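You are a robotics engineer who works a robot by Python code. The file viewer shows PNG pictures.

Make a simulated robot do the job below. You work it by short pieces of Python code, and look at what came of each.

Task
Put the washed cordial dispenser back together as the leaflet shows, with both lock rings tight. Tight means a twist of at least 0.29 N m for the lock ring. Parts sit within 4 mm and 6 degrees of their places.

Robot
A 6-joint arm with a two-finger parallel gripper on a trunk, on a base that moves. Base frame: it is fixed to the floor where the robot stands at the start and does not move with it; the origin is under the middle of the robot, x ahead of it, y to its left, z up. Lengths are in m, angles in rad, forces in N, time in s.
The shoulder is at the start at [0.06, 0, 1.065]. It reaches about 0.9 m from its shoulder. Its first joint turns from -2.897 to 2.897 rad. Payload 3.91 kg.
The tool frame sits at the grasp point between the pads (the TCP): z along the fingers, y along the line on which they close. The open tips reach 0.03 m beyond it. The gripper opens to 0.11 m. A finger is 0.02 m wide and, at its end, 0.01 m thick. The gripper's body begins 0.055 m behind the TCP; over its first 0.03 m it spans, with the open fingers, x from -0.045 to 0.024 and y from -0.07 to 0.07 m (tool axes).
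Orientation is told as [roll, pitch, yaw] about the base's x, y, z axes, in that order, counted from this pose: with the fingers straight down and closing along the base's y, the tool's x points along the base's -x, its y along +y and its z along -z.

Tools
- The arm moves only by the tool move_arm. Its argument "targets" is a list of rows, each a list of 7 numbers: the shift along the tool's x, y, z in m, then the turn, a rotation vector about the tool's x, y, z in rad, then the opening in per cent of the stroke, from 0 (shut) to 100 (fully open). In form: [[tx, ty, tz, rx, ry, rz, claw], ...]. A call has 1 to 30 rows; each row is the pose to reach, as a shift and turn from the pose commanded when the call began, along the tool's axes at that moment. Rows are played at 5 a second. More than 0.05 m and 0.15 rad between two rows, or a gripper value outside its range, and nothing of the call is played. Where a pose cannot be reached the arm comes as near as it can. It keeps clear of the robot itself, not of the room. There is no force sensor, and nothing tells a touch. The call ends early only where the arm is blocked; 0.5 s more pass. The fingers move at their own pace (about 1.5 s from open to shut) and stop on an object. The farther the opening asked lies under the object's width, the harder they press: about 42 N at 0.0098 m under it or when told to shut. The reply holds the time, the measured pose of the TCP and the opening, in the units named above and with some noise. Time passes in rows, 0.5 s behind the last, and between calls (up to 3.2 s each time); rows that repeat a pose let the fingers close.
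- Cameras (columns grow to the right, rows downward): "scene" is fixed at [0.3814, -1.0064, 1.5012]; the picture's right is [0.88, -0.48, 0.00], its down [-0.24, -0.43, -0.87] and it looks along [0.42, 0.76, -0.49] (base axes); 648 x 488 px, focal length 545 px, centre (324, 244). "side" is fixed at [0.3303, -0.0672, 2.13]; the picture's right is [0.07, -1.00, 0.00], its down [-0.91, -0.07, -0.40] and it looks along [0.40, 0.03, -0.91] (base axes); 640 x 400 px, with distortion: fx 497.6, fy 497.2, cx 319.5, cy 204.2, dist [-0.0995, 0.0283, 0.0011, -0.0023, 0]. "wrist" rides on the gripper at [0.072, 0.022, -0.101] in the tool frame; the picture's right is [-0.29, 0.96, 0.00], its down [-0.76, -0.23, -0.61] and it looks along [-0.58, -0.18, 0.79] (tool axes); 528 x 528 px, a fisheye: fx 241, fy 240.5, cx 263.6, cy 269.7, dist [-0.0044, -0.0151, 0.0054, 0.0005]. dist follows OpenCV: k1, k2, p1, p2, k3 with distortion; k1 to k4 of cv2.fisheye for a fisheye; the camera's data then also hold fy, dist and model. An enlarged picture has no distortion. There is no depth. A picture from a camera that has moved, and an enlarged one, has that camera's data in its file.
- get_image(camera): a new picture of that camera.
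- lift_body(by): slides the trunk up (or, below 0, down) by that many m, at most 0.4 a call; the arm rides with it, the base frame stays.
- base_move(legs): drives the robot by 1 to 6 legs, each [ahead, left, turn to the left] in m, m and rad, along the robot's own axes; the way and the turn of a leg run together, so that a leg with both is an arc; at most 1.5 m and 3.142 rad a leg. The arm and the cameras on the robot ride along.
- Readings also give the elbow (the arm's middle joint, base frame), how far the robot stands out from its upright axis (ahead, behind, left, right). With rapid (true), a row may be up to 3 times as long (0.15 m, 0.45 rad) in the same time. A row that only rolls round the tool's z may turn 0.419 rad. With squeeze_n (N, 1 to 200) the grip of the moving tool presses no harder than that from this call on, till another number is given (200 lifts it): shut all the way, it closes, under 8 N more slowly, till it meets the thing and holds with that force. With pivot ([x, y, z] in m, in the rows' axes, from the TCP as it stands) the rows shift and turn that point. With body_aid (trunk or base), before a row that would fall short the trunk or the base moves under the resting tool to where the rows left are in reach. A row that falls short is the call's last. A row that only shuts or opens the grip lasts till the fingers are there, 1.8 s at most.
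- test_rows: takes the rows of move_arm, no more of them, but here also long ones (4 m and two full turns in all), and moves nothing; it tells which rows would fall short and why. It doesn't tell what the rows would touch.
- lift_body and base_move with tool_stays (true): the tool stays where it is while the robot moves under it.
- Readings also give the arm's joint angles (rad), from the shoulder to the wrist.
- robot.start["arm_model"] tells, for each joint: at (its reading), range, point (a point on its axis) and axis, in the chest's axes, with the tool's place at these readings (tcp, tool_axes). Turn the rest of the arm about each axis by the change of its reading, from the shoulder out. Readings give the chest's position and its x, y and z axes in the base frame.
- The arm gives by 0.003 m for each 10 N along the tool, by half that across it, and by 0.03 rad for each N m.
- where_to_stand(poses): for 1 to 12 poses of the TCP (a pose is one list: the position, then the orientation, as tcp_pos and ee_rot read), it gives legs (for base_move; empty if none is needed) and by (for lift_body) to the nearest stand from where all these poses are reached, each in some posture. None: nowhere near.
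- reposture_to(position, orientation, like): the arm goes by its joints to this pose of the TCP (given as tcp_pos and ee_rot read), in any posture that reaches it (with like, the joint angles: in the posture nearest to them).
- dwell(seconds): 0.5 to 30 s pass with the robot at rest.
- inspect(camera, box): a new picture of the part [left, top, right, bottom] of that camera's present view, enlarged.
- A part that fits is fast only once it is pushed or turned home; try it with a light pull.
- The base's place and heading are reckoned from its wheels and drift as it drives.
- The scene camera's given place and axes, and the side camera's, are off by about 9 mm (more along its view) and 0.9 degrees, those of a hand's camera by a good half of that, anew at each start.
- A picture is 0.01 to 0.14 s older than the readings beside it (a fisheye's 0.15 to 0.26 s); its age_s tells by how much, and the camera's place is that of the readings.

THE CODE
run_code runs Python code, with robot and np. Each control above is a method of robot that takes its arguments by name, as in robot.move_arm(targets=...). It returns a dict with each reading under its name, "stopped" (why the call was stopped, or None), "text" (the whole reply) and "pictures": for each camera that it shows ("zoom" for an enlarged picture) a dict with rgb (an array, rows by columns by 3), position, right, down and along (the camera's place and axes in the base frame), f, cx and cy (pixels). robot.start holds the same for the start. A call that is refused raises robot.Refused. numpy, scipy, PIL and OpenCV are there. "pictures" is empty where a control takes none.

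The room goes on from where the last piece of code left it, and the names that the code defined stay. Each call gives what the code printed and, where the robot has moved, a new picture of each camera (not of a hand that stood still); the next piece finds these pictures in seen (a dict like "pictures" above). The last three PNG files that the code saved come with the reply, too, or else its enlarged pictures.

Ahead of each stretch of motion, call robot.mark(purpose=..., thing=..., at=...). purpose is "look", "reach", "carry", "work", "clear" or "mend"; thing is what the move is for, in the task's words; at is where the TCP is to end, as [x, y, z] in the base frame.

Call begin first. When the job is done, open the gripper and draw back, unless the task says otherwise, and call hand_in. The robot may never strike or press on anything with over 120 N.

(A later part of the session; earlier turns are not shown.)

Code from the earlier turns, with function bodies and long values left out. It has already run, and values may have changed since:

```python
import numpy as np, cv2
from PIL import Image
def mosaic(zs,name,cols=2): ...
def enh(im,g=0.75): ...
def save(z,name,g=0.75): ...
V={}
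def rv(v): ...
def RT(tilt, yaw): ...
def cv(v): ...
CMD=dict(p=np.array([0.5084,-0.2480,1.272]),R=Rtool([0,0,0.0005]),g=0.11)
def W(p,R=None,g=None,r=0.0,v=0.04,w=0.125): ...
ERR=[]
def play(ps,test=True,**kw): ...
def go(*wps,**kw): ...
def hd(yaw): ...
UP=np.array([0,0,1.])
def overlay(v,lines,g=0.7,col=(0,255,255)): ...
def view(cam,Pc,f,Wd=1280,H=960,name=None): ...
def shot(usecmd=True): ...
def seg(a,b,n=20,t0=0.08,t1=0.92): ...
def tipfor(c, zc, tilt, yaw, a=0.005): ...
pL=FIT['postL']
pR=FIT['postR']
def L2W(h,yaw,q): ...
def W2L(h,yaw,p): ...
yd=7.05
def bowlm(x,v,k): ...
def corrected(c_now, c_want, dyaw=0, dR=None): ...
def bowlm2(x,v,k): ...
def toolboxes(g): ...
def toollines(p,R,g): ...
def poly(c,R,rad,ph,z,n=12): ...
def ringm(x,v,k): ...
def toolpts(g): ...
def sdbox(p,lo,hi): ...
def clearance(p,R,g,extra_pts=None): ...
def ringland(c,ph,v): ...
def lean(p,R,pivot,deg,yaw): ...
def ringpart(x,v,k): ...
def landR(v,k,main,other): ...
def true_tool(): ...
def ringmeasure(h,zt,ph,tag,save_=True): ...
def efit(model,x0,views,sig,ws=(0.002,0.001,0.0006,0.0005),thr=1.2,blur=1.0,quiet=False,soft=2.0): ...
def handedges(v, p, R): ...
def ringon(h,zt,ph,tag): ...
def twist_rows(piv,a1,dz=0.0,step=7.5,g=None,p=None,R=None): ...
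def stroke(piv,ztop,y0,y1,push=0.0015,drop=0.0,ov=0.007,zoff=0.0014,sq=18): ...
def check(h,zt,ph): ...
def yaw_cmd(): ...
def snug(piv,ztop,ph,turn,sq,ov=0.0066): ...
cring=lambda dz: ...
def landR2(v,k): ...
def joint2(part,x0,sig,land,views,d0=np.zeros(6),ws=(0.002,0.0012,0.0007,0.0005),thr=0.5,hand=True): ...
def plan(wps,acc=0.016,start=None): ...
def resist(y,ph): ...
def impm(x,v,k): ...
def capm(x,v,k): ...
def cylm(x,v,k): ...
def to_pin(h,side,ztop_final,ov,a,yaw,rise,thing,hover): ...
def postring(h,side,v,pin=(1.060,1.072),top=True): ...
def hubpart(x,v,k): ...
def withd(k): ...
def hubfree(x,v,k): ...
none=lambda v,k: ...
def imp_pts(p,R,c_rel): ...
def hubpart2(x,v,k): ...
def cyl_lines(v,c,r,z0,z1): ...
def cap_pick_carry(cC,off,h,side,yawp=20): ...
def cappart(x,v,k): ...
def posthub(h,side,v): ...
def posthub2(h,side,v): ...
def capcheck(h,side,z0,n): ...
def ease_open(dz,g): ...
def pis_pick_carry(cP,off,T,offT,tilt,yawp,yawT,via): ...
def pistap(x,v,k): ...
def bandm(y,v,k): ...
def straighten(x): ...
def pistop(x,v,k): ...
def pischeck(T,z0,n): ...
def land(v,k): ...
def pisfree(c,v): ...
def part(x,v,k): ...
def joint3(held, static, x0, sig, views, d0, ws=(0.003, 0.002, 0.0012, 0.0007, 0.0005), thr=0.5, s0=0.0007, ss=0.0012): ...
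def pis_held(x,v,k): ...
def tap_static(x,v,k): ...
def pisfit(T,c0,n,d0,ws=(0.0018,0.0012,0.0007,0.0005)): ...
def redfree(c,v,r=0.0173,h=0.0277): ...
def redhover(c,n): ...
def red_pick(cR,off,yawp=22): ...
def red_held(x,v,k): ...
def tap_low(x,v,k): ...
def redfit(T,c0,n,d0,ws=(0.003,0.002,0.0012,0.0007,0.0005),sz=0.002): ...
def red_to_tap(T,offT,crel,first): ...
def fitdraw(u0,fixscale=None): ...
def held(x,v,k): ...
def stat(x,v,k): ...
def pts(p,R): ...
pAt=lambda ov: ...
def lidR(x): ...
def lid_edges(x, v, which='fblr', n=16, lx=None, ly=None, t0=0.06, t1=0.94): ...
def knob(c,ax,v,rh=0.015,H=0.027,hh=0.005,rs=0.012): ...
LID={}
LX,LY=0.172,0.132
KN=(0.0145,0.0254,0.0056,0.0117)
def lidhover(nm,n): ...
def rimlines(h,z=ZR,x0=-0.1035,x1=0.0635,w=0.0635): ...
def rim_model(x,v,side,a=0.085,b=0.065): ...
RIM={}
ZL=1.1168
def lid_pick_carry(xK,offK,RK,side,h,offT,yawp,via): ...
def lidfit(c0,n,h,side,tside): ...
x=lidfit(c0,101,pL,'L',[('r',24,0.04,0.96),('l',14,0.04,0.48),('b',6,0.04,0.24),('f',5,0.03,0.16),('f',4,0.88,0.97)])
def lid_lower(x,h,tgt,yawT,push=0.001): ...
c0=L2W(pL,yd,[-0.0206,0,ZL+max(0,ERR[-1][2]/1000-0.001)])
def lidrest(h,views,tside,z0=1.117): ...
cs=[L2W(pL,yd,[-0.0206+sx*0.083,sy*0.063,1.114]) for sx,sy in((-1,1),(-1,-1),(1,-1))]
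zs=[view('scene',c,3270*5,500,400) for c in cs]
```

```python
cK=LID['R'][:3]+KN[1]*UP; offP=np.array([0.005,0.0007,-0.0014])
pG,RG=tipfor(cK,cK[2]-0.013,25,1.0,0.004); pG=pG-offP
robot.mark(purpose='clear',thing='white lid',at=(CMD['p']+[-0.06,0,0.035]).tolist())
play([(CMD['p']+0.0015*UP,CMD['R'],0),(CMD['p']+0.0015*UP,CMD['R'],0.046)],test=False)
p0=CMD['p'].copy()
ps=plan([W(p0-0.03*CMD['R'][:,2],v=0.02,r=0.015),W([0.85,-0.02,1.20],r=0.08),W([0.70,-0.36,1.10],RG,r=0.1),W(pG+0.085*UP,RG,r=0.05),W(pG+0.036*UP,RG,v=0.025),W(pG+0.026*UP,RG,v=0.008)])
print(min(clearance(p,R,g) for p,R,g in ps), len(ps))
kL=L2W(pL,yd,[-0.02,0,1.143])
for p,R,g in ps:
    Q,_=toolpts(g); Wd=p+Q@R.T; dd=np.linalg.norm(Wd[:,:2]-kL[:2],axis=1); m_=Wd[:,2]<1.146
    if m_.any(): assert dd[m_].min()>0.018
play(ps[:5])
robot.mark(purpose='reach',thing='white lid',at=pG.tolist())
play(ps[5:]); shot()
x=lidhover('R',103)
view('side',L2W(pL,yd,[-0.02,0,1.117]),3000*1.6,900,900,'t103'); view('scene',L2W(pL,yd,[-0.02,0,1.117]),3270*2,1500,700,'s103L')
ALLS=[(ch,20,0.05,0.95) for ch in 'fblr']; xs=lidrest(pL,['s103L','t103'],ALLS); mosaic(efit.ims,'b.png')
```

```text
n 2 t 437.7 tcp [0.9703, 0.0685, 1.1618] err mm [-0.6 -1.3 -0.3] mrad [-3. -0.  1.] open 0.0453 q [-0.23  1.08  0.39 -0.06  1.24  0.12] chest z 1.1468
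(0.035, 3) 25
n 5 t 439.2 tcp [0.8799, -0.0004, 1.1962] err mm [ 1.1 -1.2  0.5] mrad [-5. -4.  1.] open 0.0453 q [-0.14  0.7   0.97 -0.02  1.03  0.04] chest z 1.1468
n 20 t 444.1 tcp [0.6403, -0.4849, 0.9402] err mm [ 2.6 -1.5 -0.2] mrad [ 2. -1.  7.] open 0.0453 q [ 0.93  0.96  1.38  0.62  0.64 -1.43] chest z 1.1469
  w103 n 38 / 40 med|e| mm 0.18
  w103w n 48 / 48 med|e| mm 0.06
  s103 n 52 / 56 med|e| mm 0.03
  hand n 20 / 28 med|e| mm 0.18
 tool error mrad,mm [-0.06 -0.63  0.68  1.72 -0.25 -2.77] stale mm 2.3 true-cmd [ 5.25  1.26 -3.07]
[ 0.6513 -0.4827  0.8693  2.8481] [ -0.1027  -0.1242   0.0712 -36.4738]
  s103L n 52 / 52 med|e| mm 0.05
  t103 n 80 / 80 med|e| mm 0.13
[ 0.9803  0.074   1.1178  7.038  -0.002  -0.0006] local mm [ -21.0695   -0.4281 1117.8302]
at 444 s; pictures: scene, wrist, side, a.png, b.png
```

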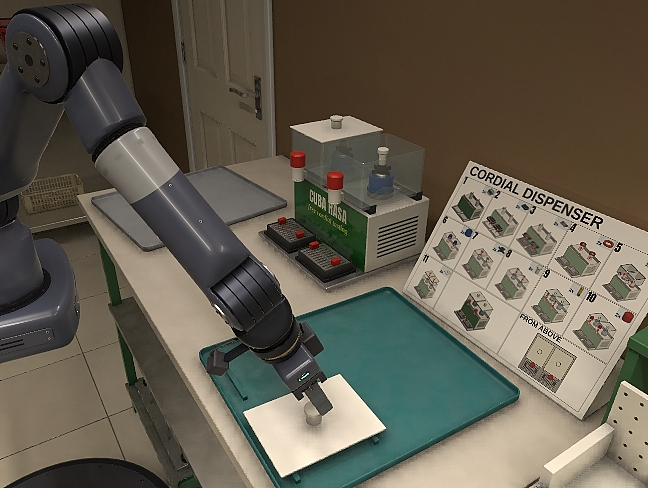

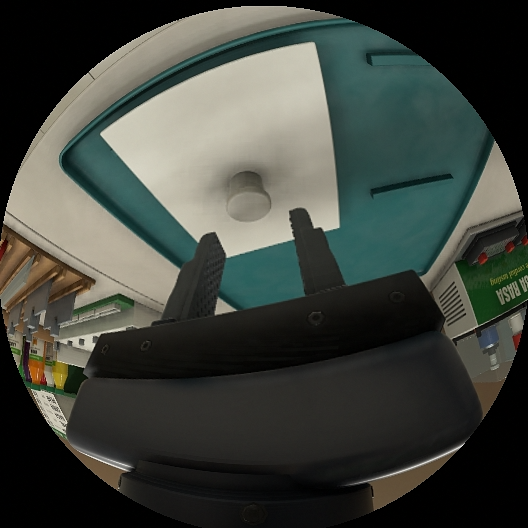

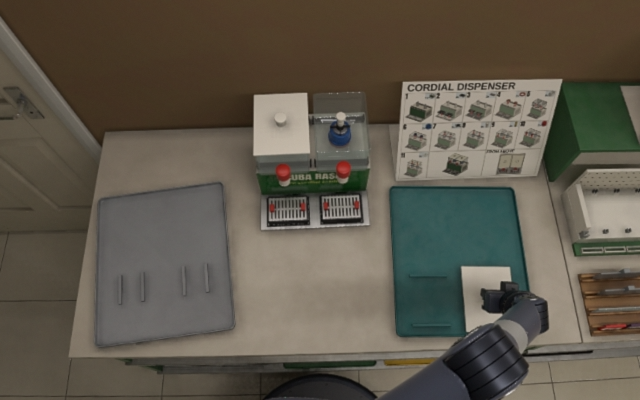

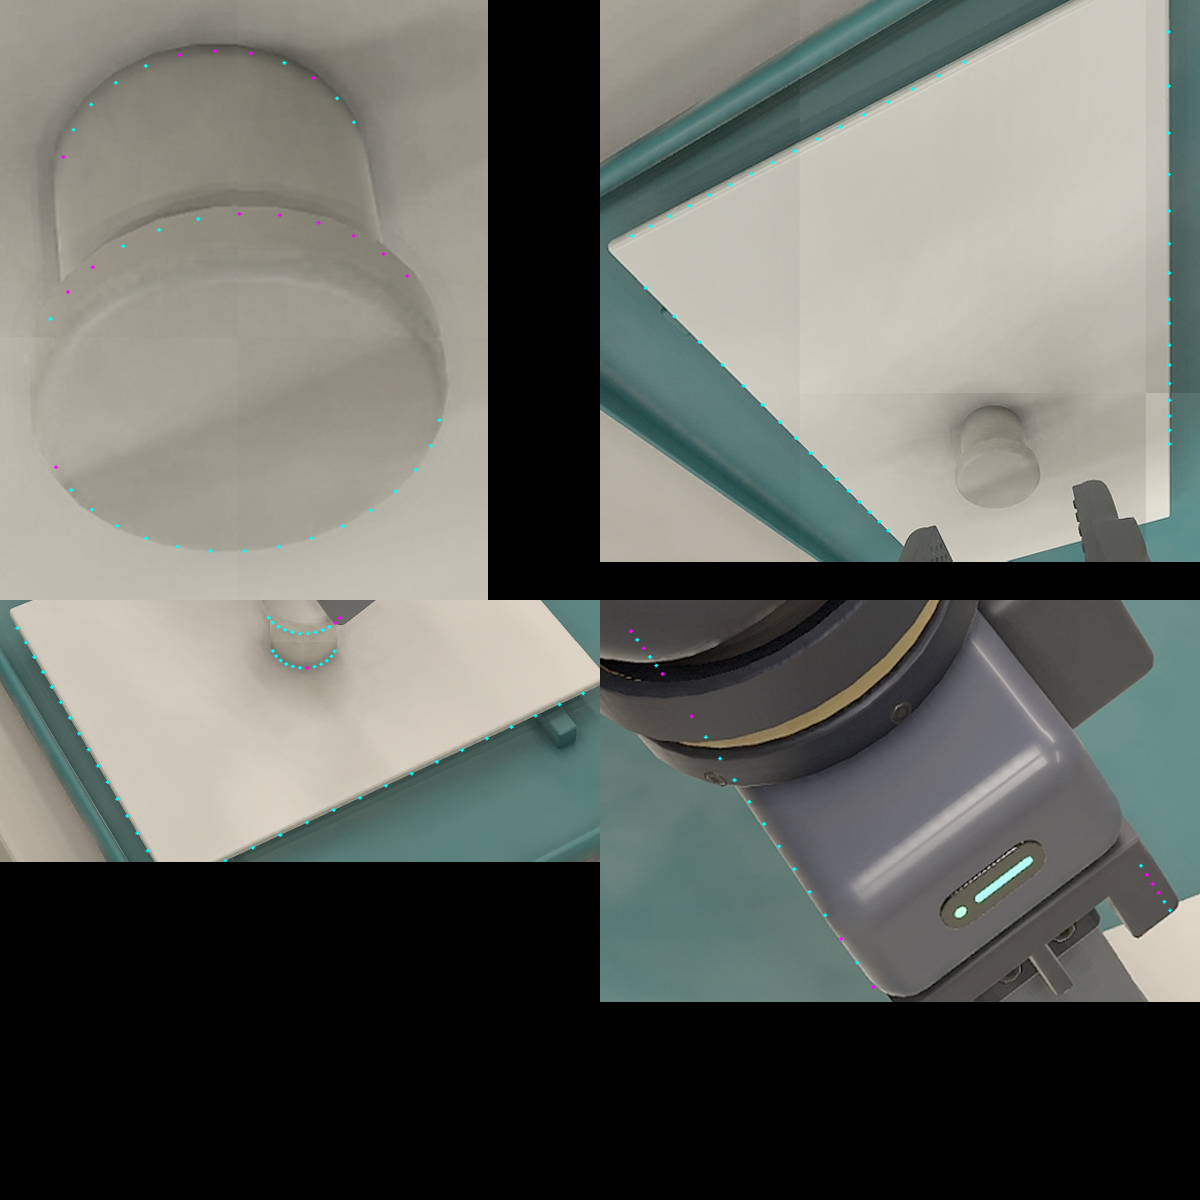

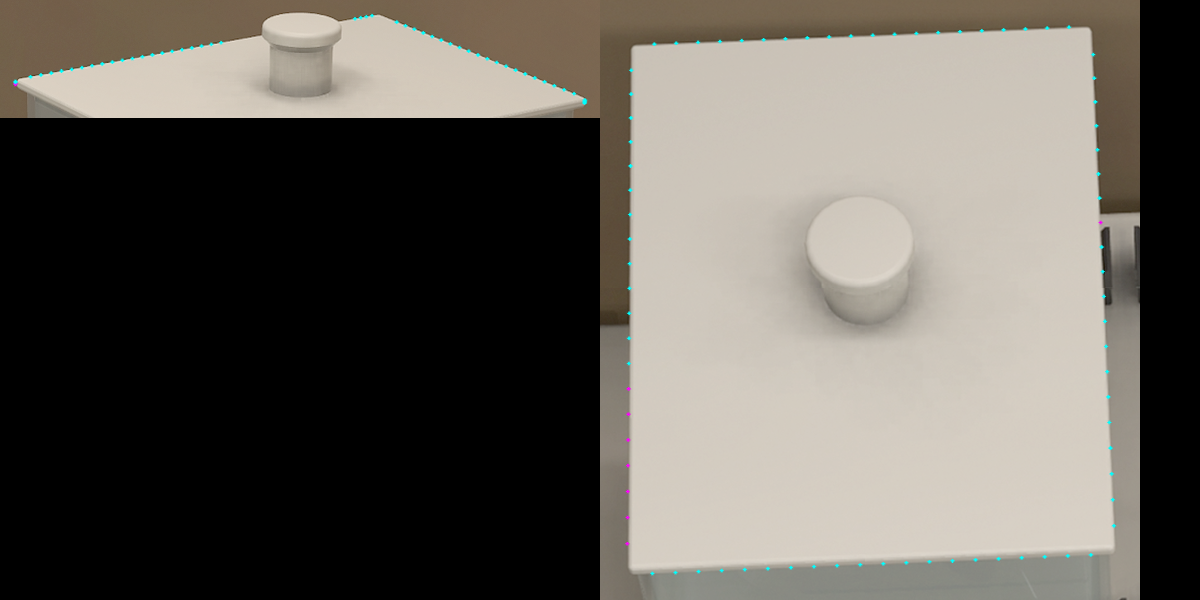

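```python
ZL=1.1176
offT=np.array([0.0025,0.003,-0.0005])
crel,cD,RD=lid_pick_carry(x.copy(),np.array([0.0053,0.0011,-0.0014]),true_tool()[1],'R',pR,offT,1.0,lambda p0:np.array([0.675,-0.38,1.10]))
c0=CMD['p']+offT+CMD['R']@crel
view('scene',c0-0.01*UP,3270*1.85,1500,700,'s104'); view('side',c0,3000*1.6,900,900,'t104'); view('wrist',c0-0.05*hd(7)-0.01*UP,380,1200,900,'w104')
save(V['s104'],'a.png',0.8); save(V['t104'],'b.png',0.8); save(V['w104'],'c.png',0.8)
```

```text
n 4 t 445.1 tcp [0.6402, -0.4857, 0.9147] err mm [ 2.9 -1.8  0.2] mrad [ 2. -1.  7.] open 0.0453 q [ 0.93  1.01  1.37  0.66  0.6  -1.48] chest z 1.1469
n 1 t 445.9 tcp [0.6389, -0.4851, 0.9135] err mm [ 1.6 -1.2 -1. ] mrad [ 3.  3. -1.] open 0.0284 q [ 0.93  1.01  1.38  0.66  0.6  -1.47] chest z 1.1469
least height of the plug over the dispenser 0.006800000000000139 27
n 27 t 452.1 tcp [0.9885, -0.0753, 1.1759] err mm [ 0.7 -1.5 -0. ] mrad [ 0. -1. -3.] open 0.028 q [-0.    1.09  0.32  0.04  1.29 -0.09] chest z 1.1463
at 452 s; pictures: scene, wrist, side, a.png, b.png, c.png
```

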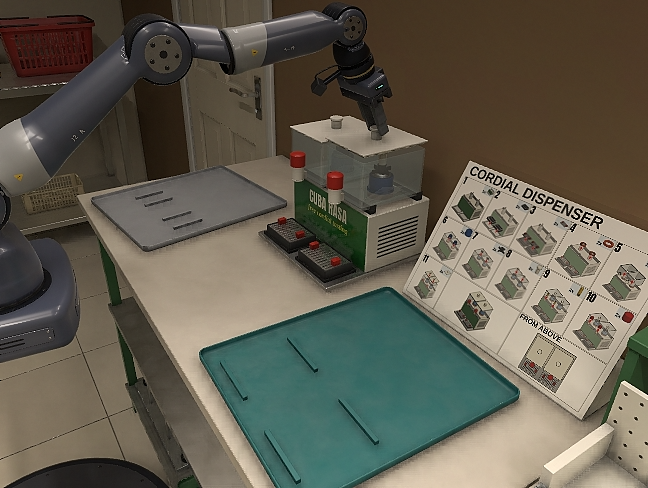

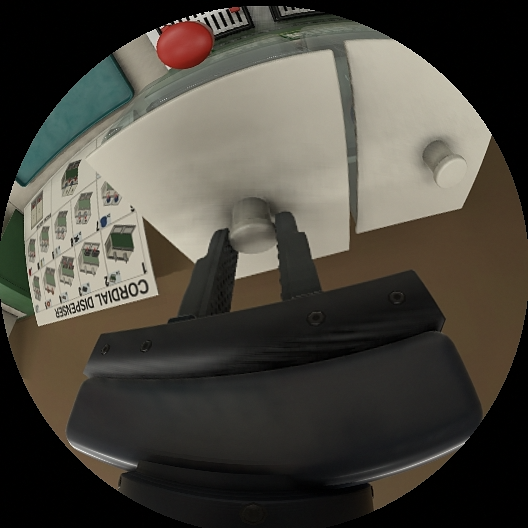

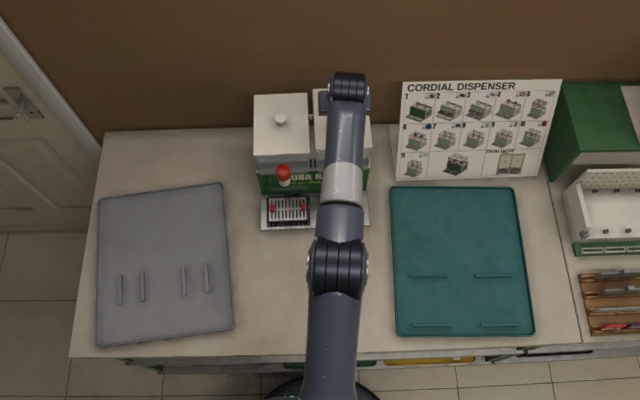

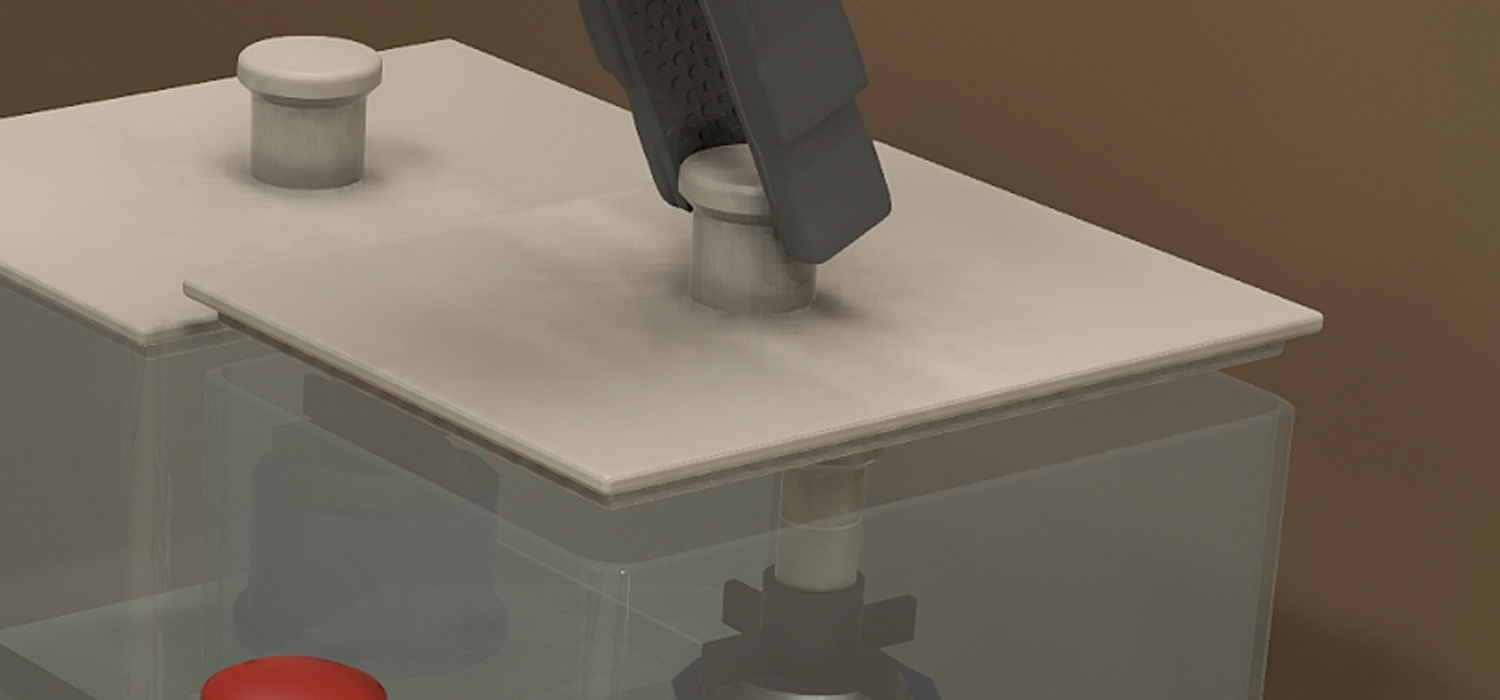

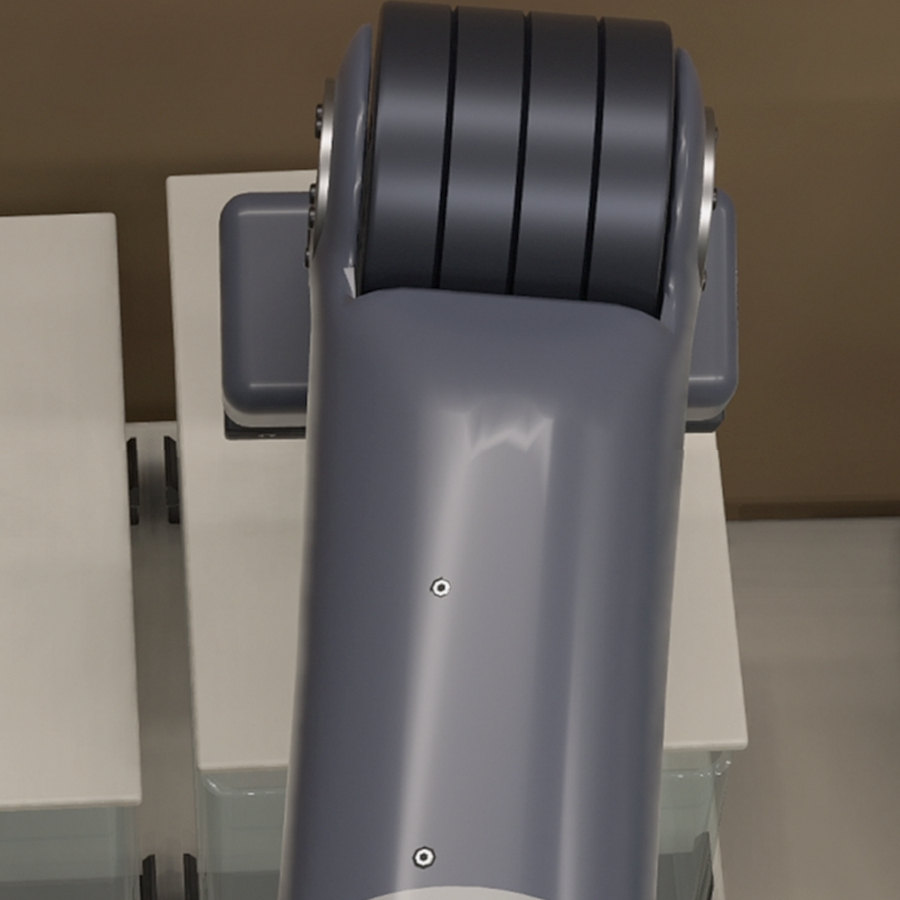

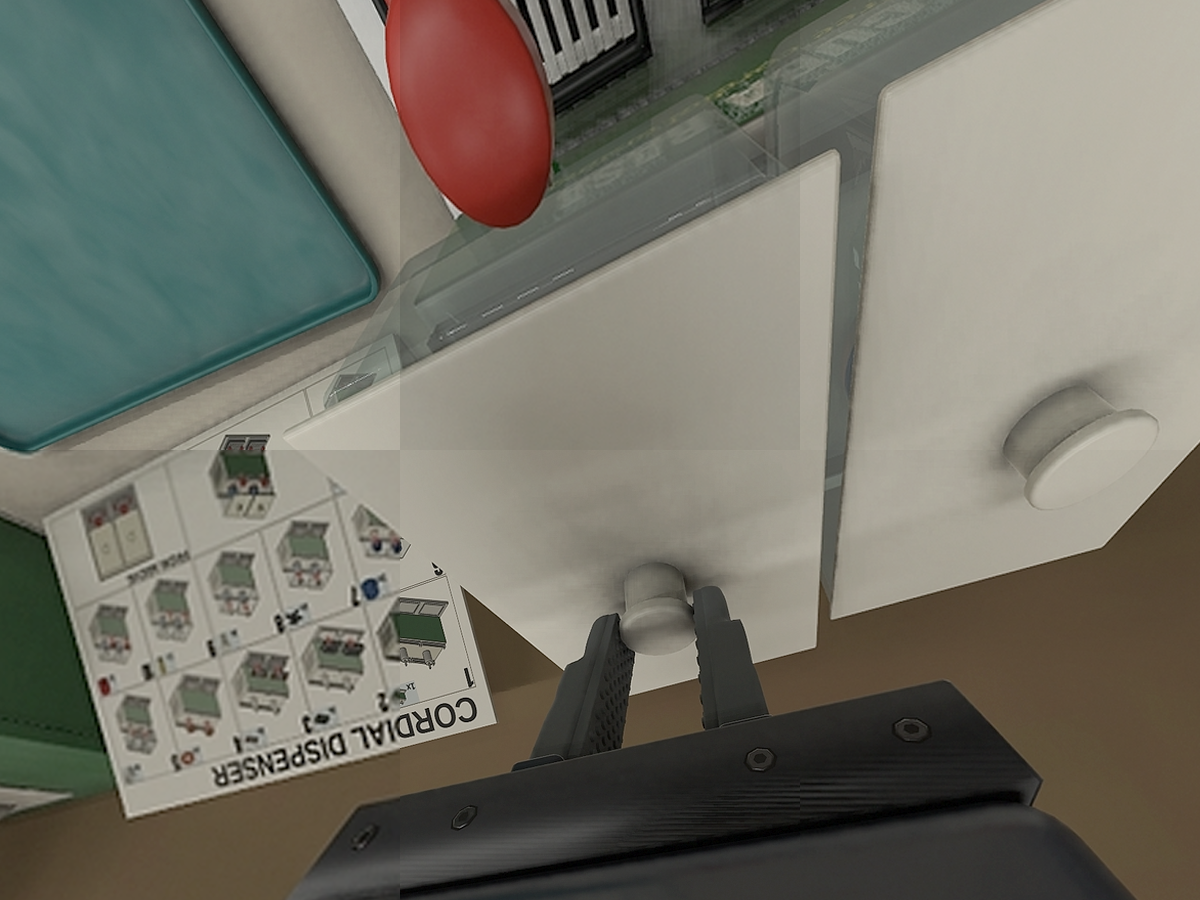

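```python
LT=0.0037
def held(x,v,k):
    if v['cam']=='scene':
        c=x[:3]; R=lidR(x); a,b=LX/2,LY/2
        cs=[seg(c+R@[sx*(a-0.0003),sy*(b-0.0003),-0.0026],c+R@[sx*(a-0.0003),sy*(b-0.0003),-0.001],4) for sx,sy in((-1,1),(1,-1))]
        return np.concatenate([lid_edges(x,v,'fr',20),lid_edges(x,v,'b',20,t0=0.05,t1=0.9)]+cs)
    if v['cam']=='side': return np.concatenate([lid_edges(x,v,ch,nn,t0=a,t1=b) for ch,nn,a,b in TS])
    return np.concatenate([lid_edges(x,v,'f',24,t0=0.2),lid_edges(x,v,'l',24),lid_edges(x,v,'r',8,t0=0.45,t1=0.7)])
TS=[('l',24,0.04,0.96),('r',14,0.04,0.48),('b',6,0.78,0.96),('f',5,0.03,0.13),('f',4,0.86,0.97)]
xLL=np.r_[xs[:4],0,0]
st=lambda x,v,k: np.concatenate([lid_edges(xLL,v,'r',20),lid_edges(xLL,v,'f',8,t0=0.03,t1=0.3),lid_edges(xLL,v,'b',12,t0=0.05,t1=0.9)]) if v['cam']=='wrist' else np.zeros((0,2,3))
x=joint3(held,st,np.r_[c0,7.1,0,0],[0.003,0.003,0.003,1,0.02,0.02],['s104','t104','w104'],np.r_[0,0,0,0,0.001,-0.0005],ws=(0.0025,0.0015,0.001,0.0007,0.0005),thr=0.8)
print(x,'local mm',W2L(pR,yd,x[None,:3])[0]*1000,'rim fit local',W2L(pR,yd,RIM['R'][None,:3])[0]*1000); mosaic(efit.ims,'a.png',2)
vs=cv(V['s104']); vt=cv(V['t104'])
def lidbox(x,inset=0.0,z=0.0): R=lidR(x); return np.array([x[:3]+R@[sx*(LX/2-inset),sy*(LY/2-inset),z] for sx,sy in((-1,-1),(-1,1),(1,1),(1,-1),(-1,-1))])
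xb=np.r_[L2W(pR,yd,[-0.0206,0.0003,1.114]),7.05,0,0]
Image.fromarray(overlay(vs,[lidbox(x),lidbox(x,0.0045,-0.0087),lidbox(xb,0.001)],0.7)).save('b.png')
```

```text
s104 n 68 / 68 med|e| mm 0.04
  t104 n 44 / 53 med|e| mm 0.08
  w104 n 93 / 96 med|e| mm 0.07
  hand n 22 / 28 med|e| mm 0.14
 tool error mrad,mm [-0.14 -0.47 -0.23 -0.22  2.23  0.11] stale mm -0.3 true-cmd [2.5  3.62 0.46]
[ 0.9988 -0.0697  1.1323  6.9981 -0.0047 -0.0005] local mm [ -20.4209    0.555  1132.3367] rim fit local [ -20.7603    0.8965 1113.3534]
at 452 s; pictures: a.png, b.png
```

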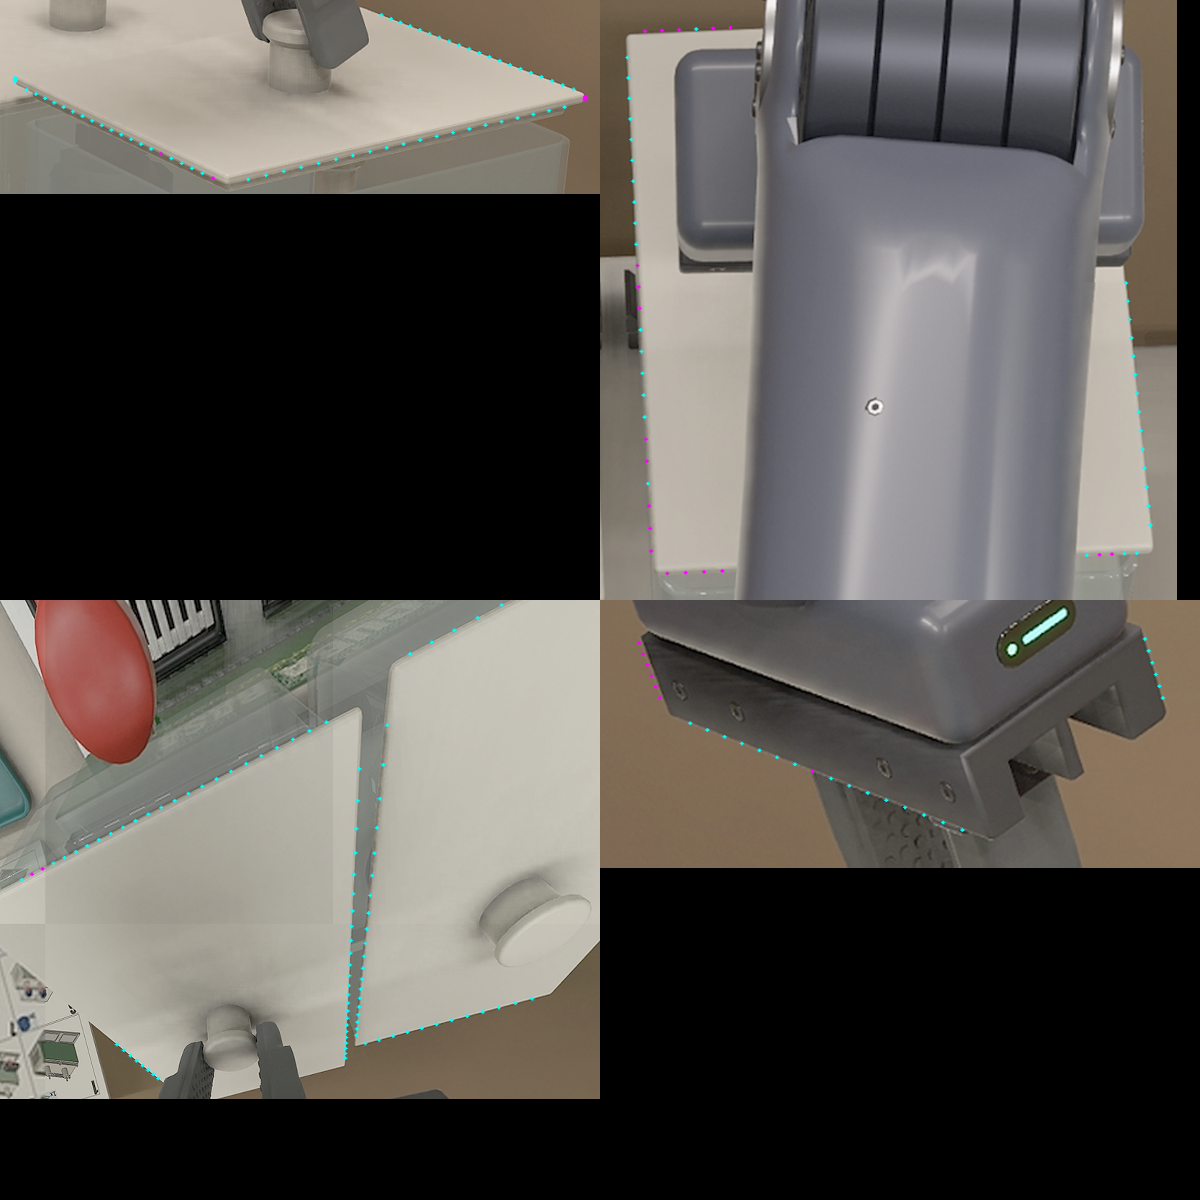

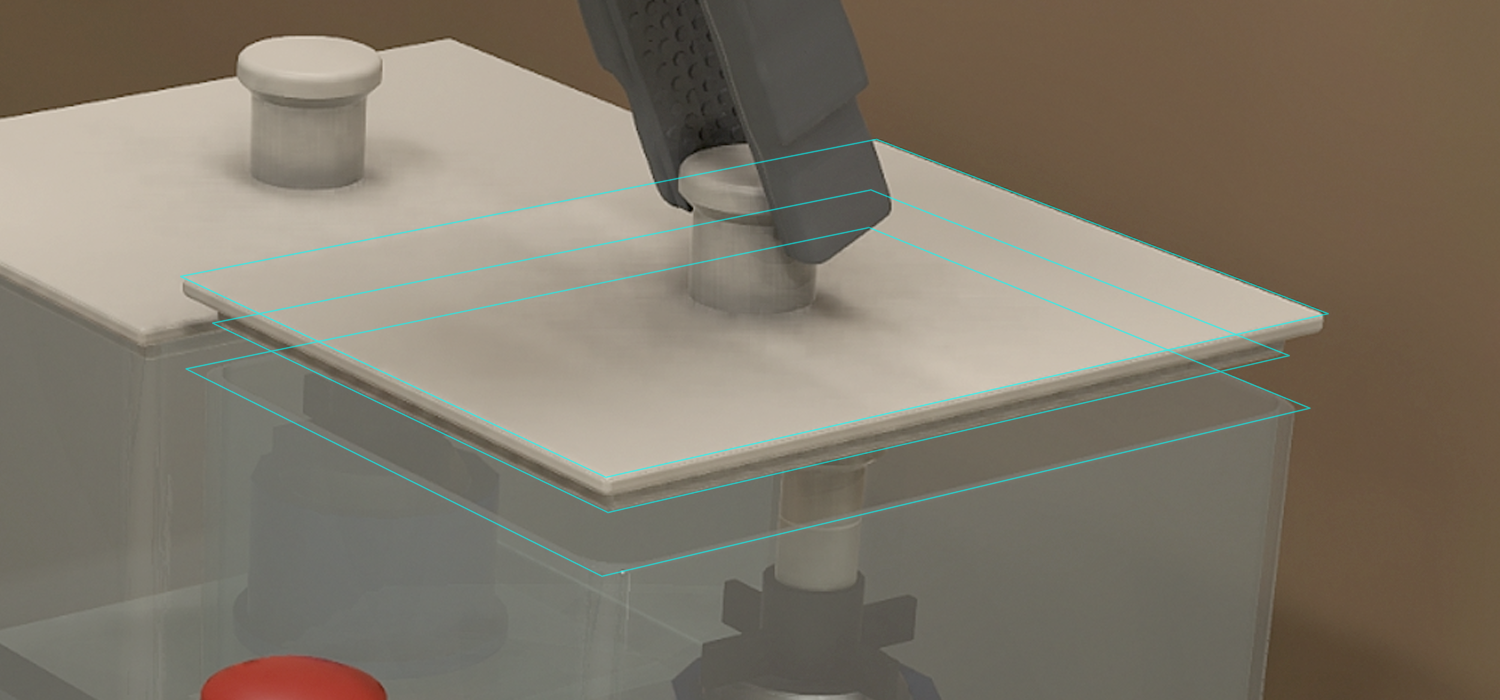

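```python
pE=lid_lower(x,pR,(-0.0203,0.0001),7.05,push=0.0015)
c0=L2W(pR,yd,[-0.0206,0,ZL])
view('scene',c0,3270*1.85,1500,700,'s105'); view('side',c0,3000*1.6,900,900,'t105'); view('wrist',c0-0.05*hd(7)-0.01*UP,380,1200,900,'w105')
x2=joint3(held,st,np.r_[c0+max(0,ERR[-1][2]/1000-0.002)*UP,7.05,0,0],[0.001,0.001,0.003,0.5,0.02,0.02],['s105','t105','w105'],np.r_[0,0,0,0,0.0015,0.001],ws=(0.002,0.001,0.0007,0.0005),thr=0.8)
print(x2,'local mm',W2L(pR,yd,x2[None,:3])[0]*1000)
cs=[L2W(pR,yd,[-0.0206+sx*0.083,sy*0.063,1.114]) for sx,sy in((-1,1),(-1,-1),(1,-1))]
zs=[view('scene',c,3270*5,500,400) for c in cs]; mosaic([enh(z['rgb'],0.7) for z in zs],'b.png',3); save(V['s105'],'a.png',0.8)
```

```text
n 8 t 454.1 tcp [0.9882, -0.0752, 1.164] err mm [ 0.2 -0.7  4.3] mrad [-1. -7.  3.] open 0.028 q [-0.    1.09  0.37  0.05  1.24 -0.1 ] chest z 1.1463
  s105 n 63 / 68 med|e| mm 0.14
  t105 n 45 / 53 med|e| mm 0.30
  w105 n 86 / 96 med|e| mm 0.05
  hand n 22 / 28 med|e| mm 0.17
 tool error mrad,mm [ 0.41  0.7   0.19 -1.16  1.78  3.25] stale mm -0.5 true-cmd [1.44 3.31 5.04]
[ 0.9977 -0.0699  1.1198  7.2331 -0.011   0.0191] local mm [ -21.4894    0.4871 1119.7602]
at 454 s; pictures: scene, wrist, side, b.png, a.png
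```

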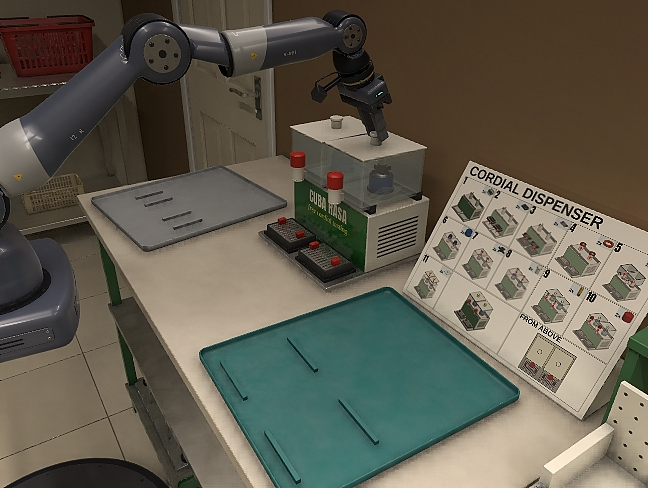

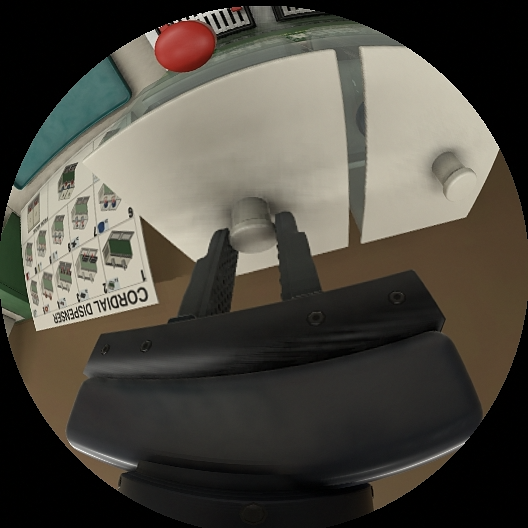

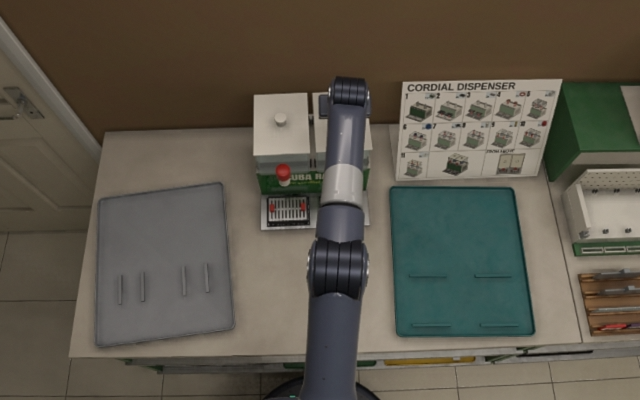

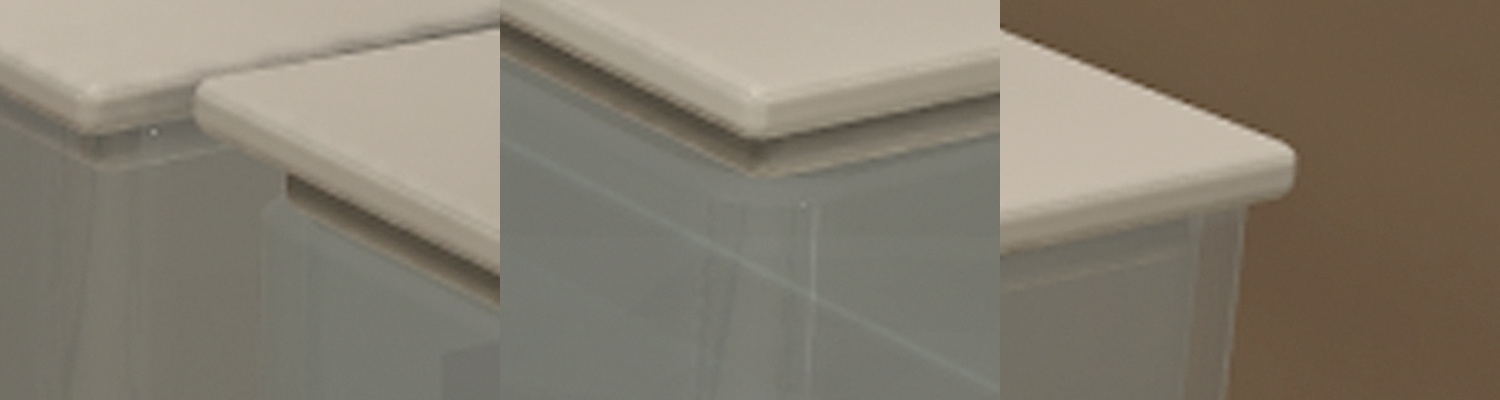

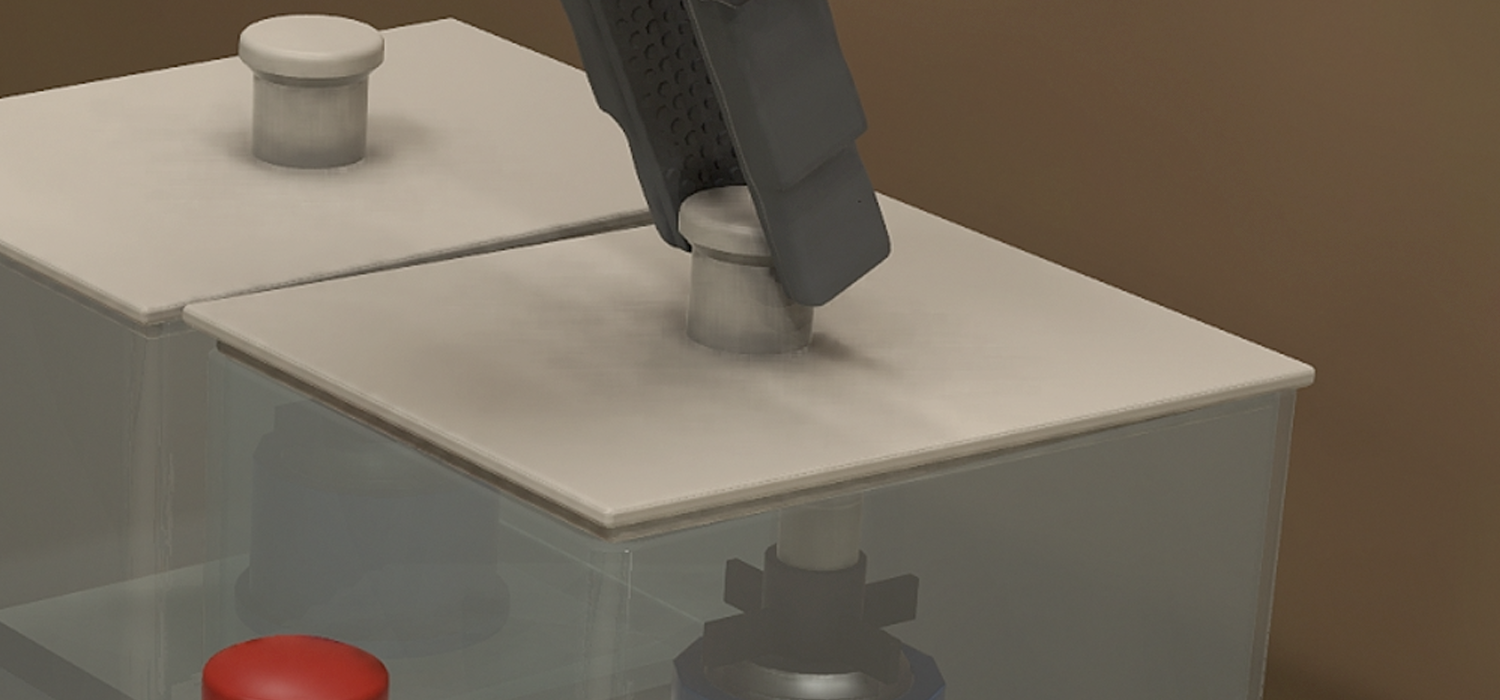

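```python
p0=CMD['p'].copy(); f=hd(7.05)
robot.mark(purpose='mend',thing='white lid',at=(p0+0.0012*f).tolist())
play([(p0+0.0025*UP+0.0003*f,CMD['R'],0),(p0+0.003*UP+0.0011*f,CMD['R'],0),(p0+0.0025*UP+0.0017*f,CMD['R'],0),(p0+0.001*UP+0.0015*f,CMD['R'],0),(p0-0.0005*UP+0.0013*f,CMD['R'],0),(p0-0.001*UP+0.0012*f,CMD['R'],0)],test=False); shot()
view('scene',c0,3270*1.85,1500,700,'s106')
zs=[view('scene',c,3270*5,500,400) for c in cs]; mosaic([enh(z['rgb'],0.7) for z in zs],'b.png',3); save(V['s106'],'a.png',0.8)
```

```text
n 6 t 455.4 tcp [0.9891, -0.0761, 1.1614] err mm [-0.1 -1.8  2.7] mrad [ 1. -3.  2.] open 0.028 q [-0.    1.1   0.36  0.05  1.25 -0.1 ] chest z 1.1464
at 455 s; pictures: scene, wrist, side, b.png, a.png
```

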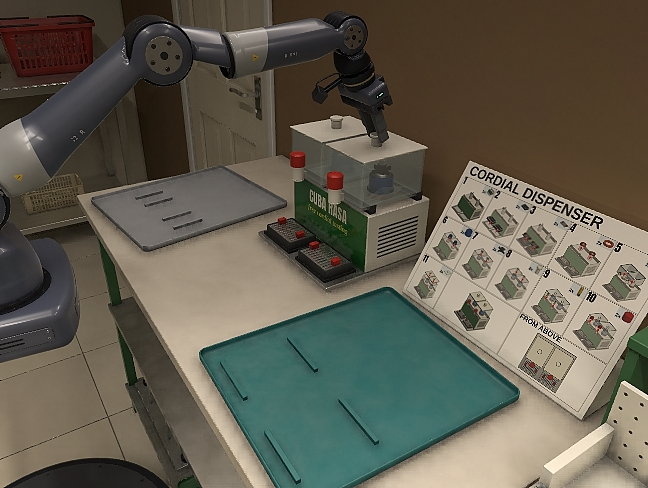

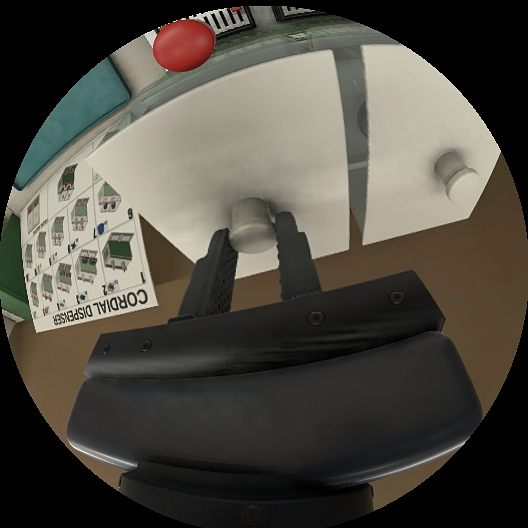

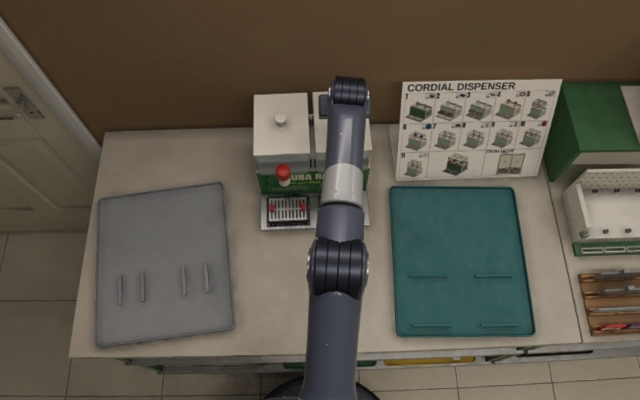

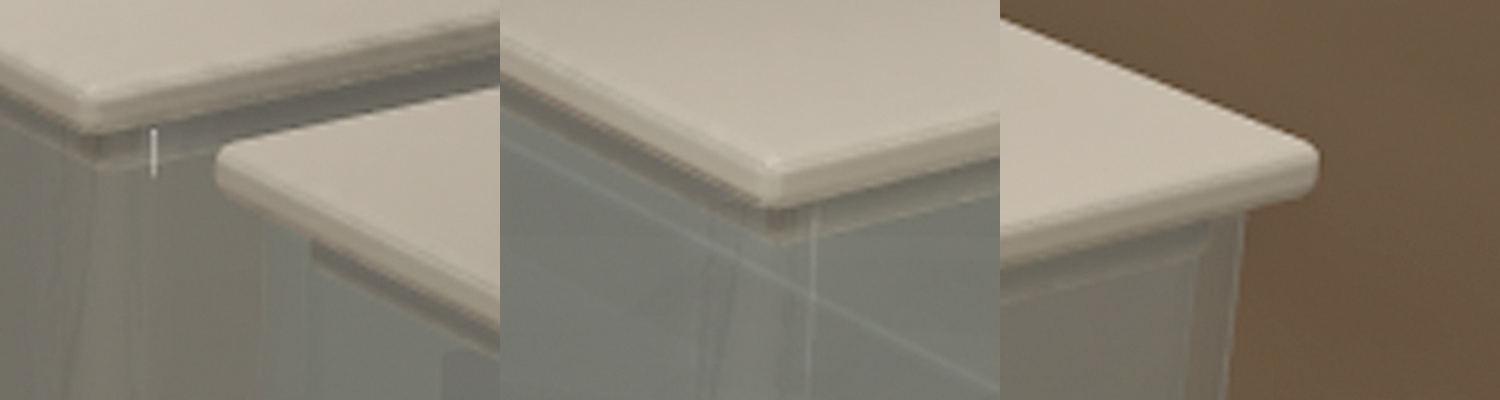

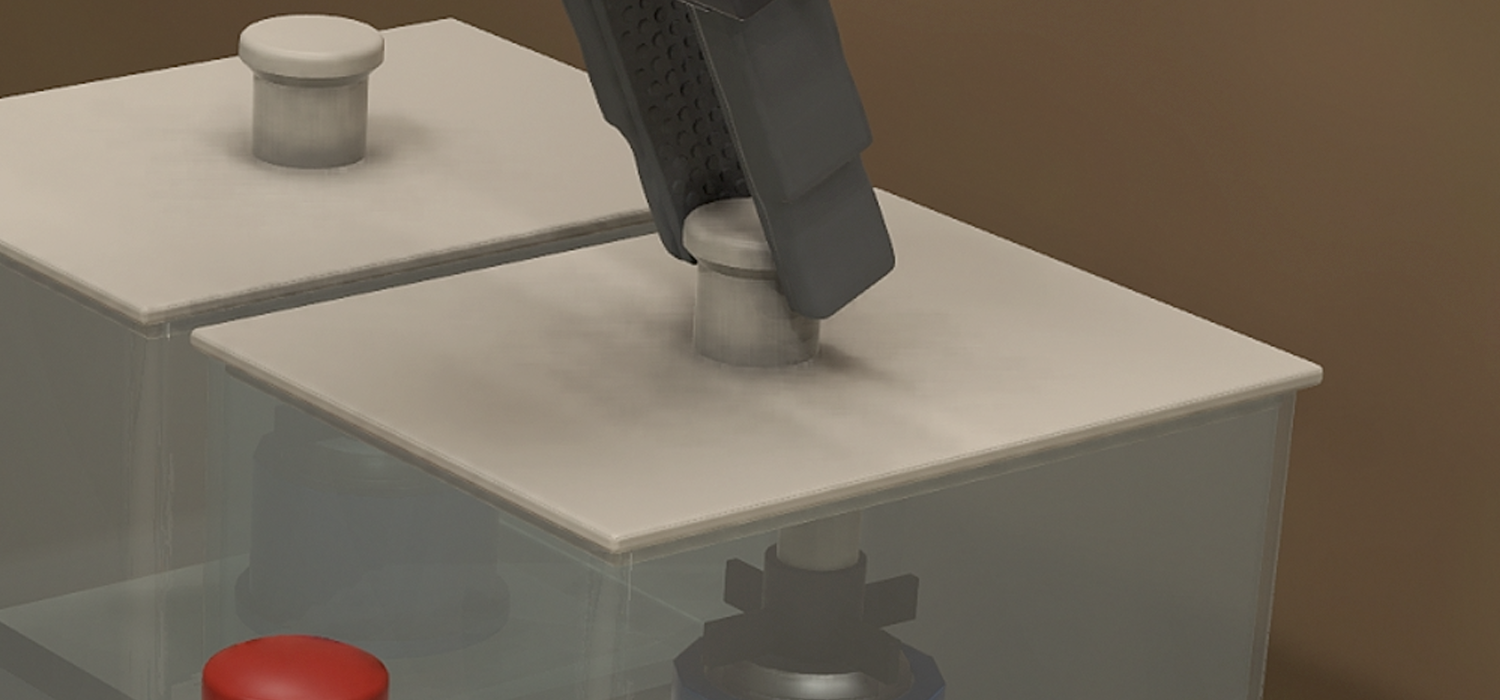

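```python
pF=np.array([0.66,-0.085,1.20])
robot.mark(purpose='clear',thing='white lid',at=pF.tolist())
p0=CMD['p']+0.0025*UP
play([(p0,CMD['R'],0),(p0,CMD['R'],0.05)],test=False)
ps=plan([W(p0-0.032*CMD['R'][:,2],v=0.02,r=0.015),W([0.89,-0.08,1.205],r=0.04),W(pF,RT(22,3),g=0.11)])
kR=L2W(pR,yd,[-0.02,0,1.143])
for p,R,g in ps:
    Q,_=toolpts(g); Wd=p+Q@R.T; dd=np.linalg.norm(Wd[:,:2]-kR[:2],axis=1); m_=Wd[:,2]<1.147
    if m_.any(): assert dd[m_].min()>0.019
play(ps); shot()
mid=L2W((pL+pR)/2,yd,[-0.06,0,0.99])
view('scene',mid,3270*0.85,1300,1100,'sF'); view('side',mid,3000*1.0,1000,1000,'tF'); view('wrist',mid,800,1100,1000,'wF')
save(V['sF'],'a.png',0.75); save(V['tF'],'b.png',0.85); Image.fromarray(enh(V['wF']['rgb'],0.7)[::-1,::-1]).save('c.png')
```

```text
n 2 t 456.2 tcp [0.9897, -0.0763, 1.1603] err mm [ 0.5 -2.  -0.9] mrad [-1. -3.  1.] open 0.0502 q [-0.    1.1   0.36  0.05  1.25 -0.1 ] chest z 1.1463
n 13 t 459.5 tcp [0.6601, -0.0864, 1.2007] err mm [ 0.1 -1.4  0.7] mrad [ 0. -1.  1.] open 0.1095 q [ 0.02  0.12  1.73  0.04  0.9  -0.1 ] chest z 1.1472
at 460 s; pictures: scene, wrist, side, a.png, b.png, c.png
```

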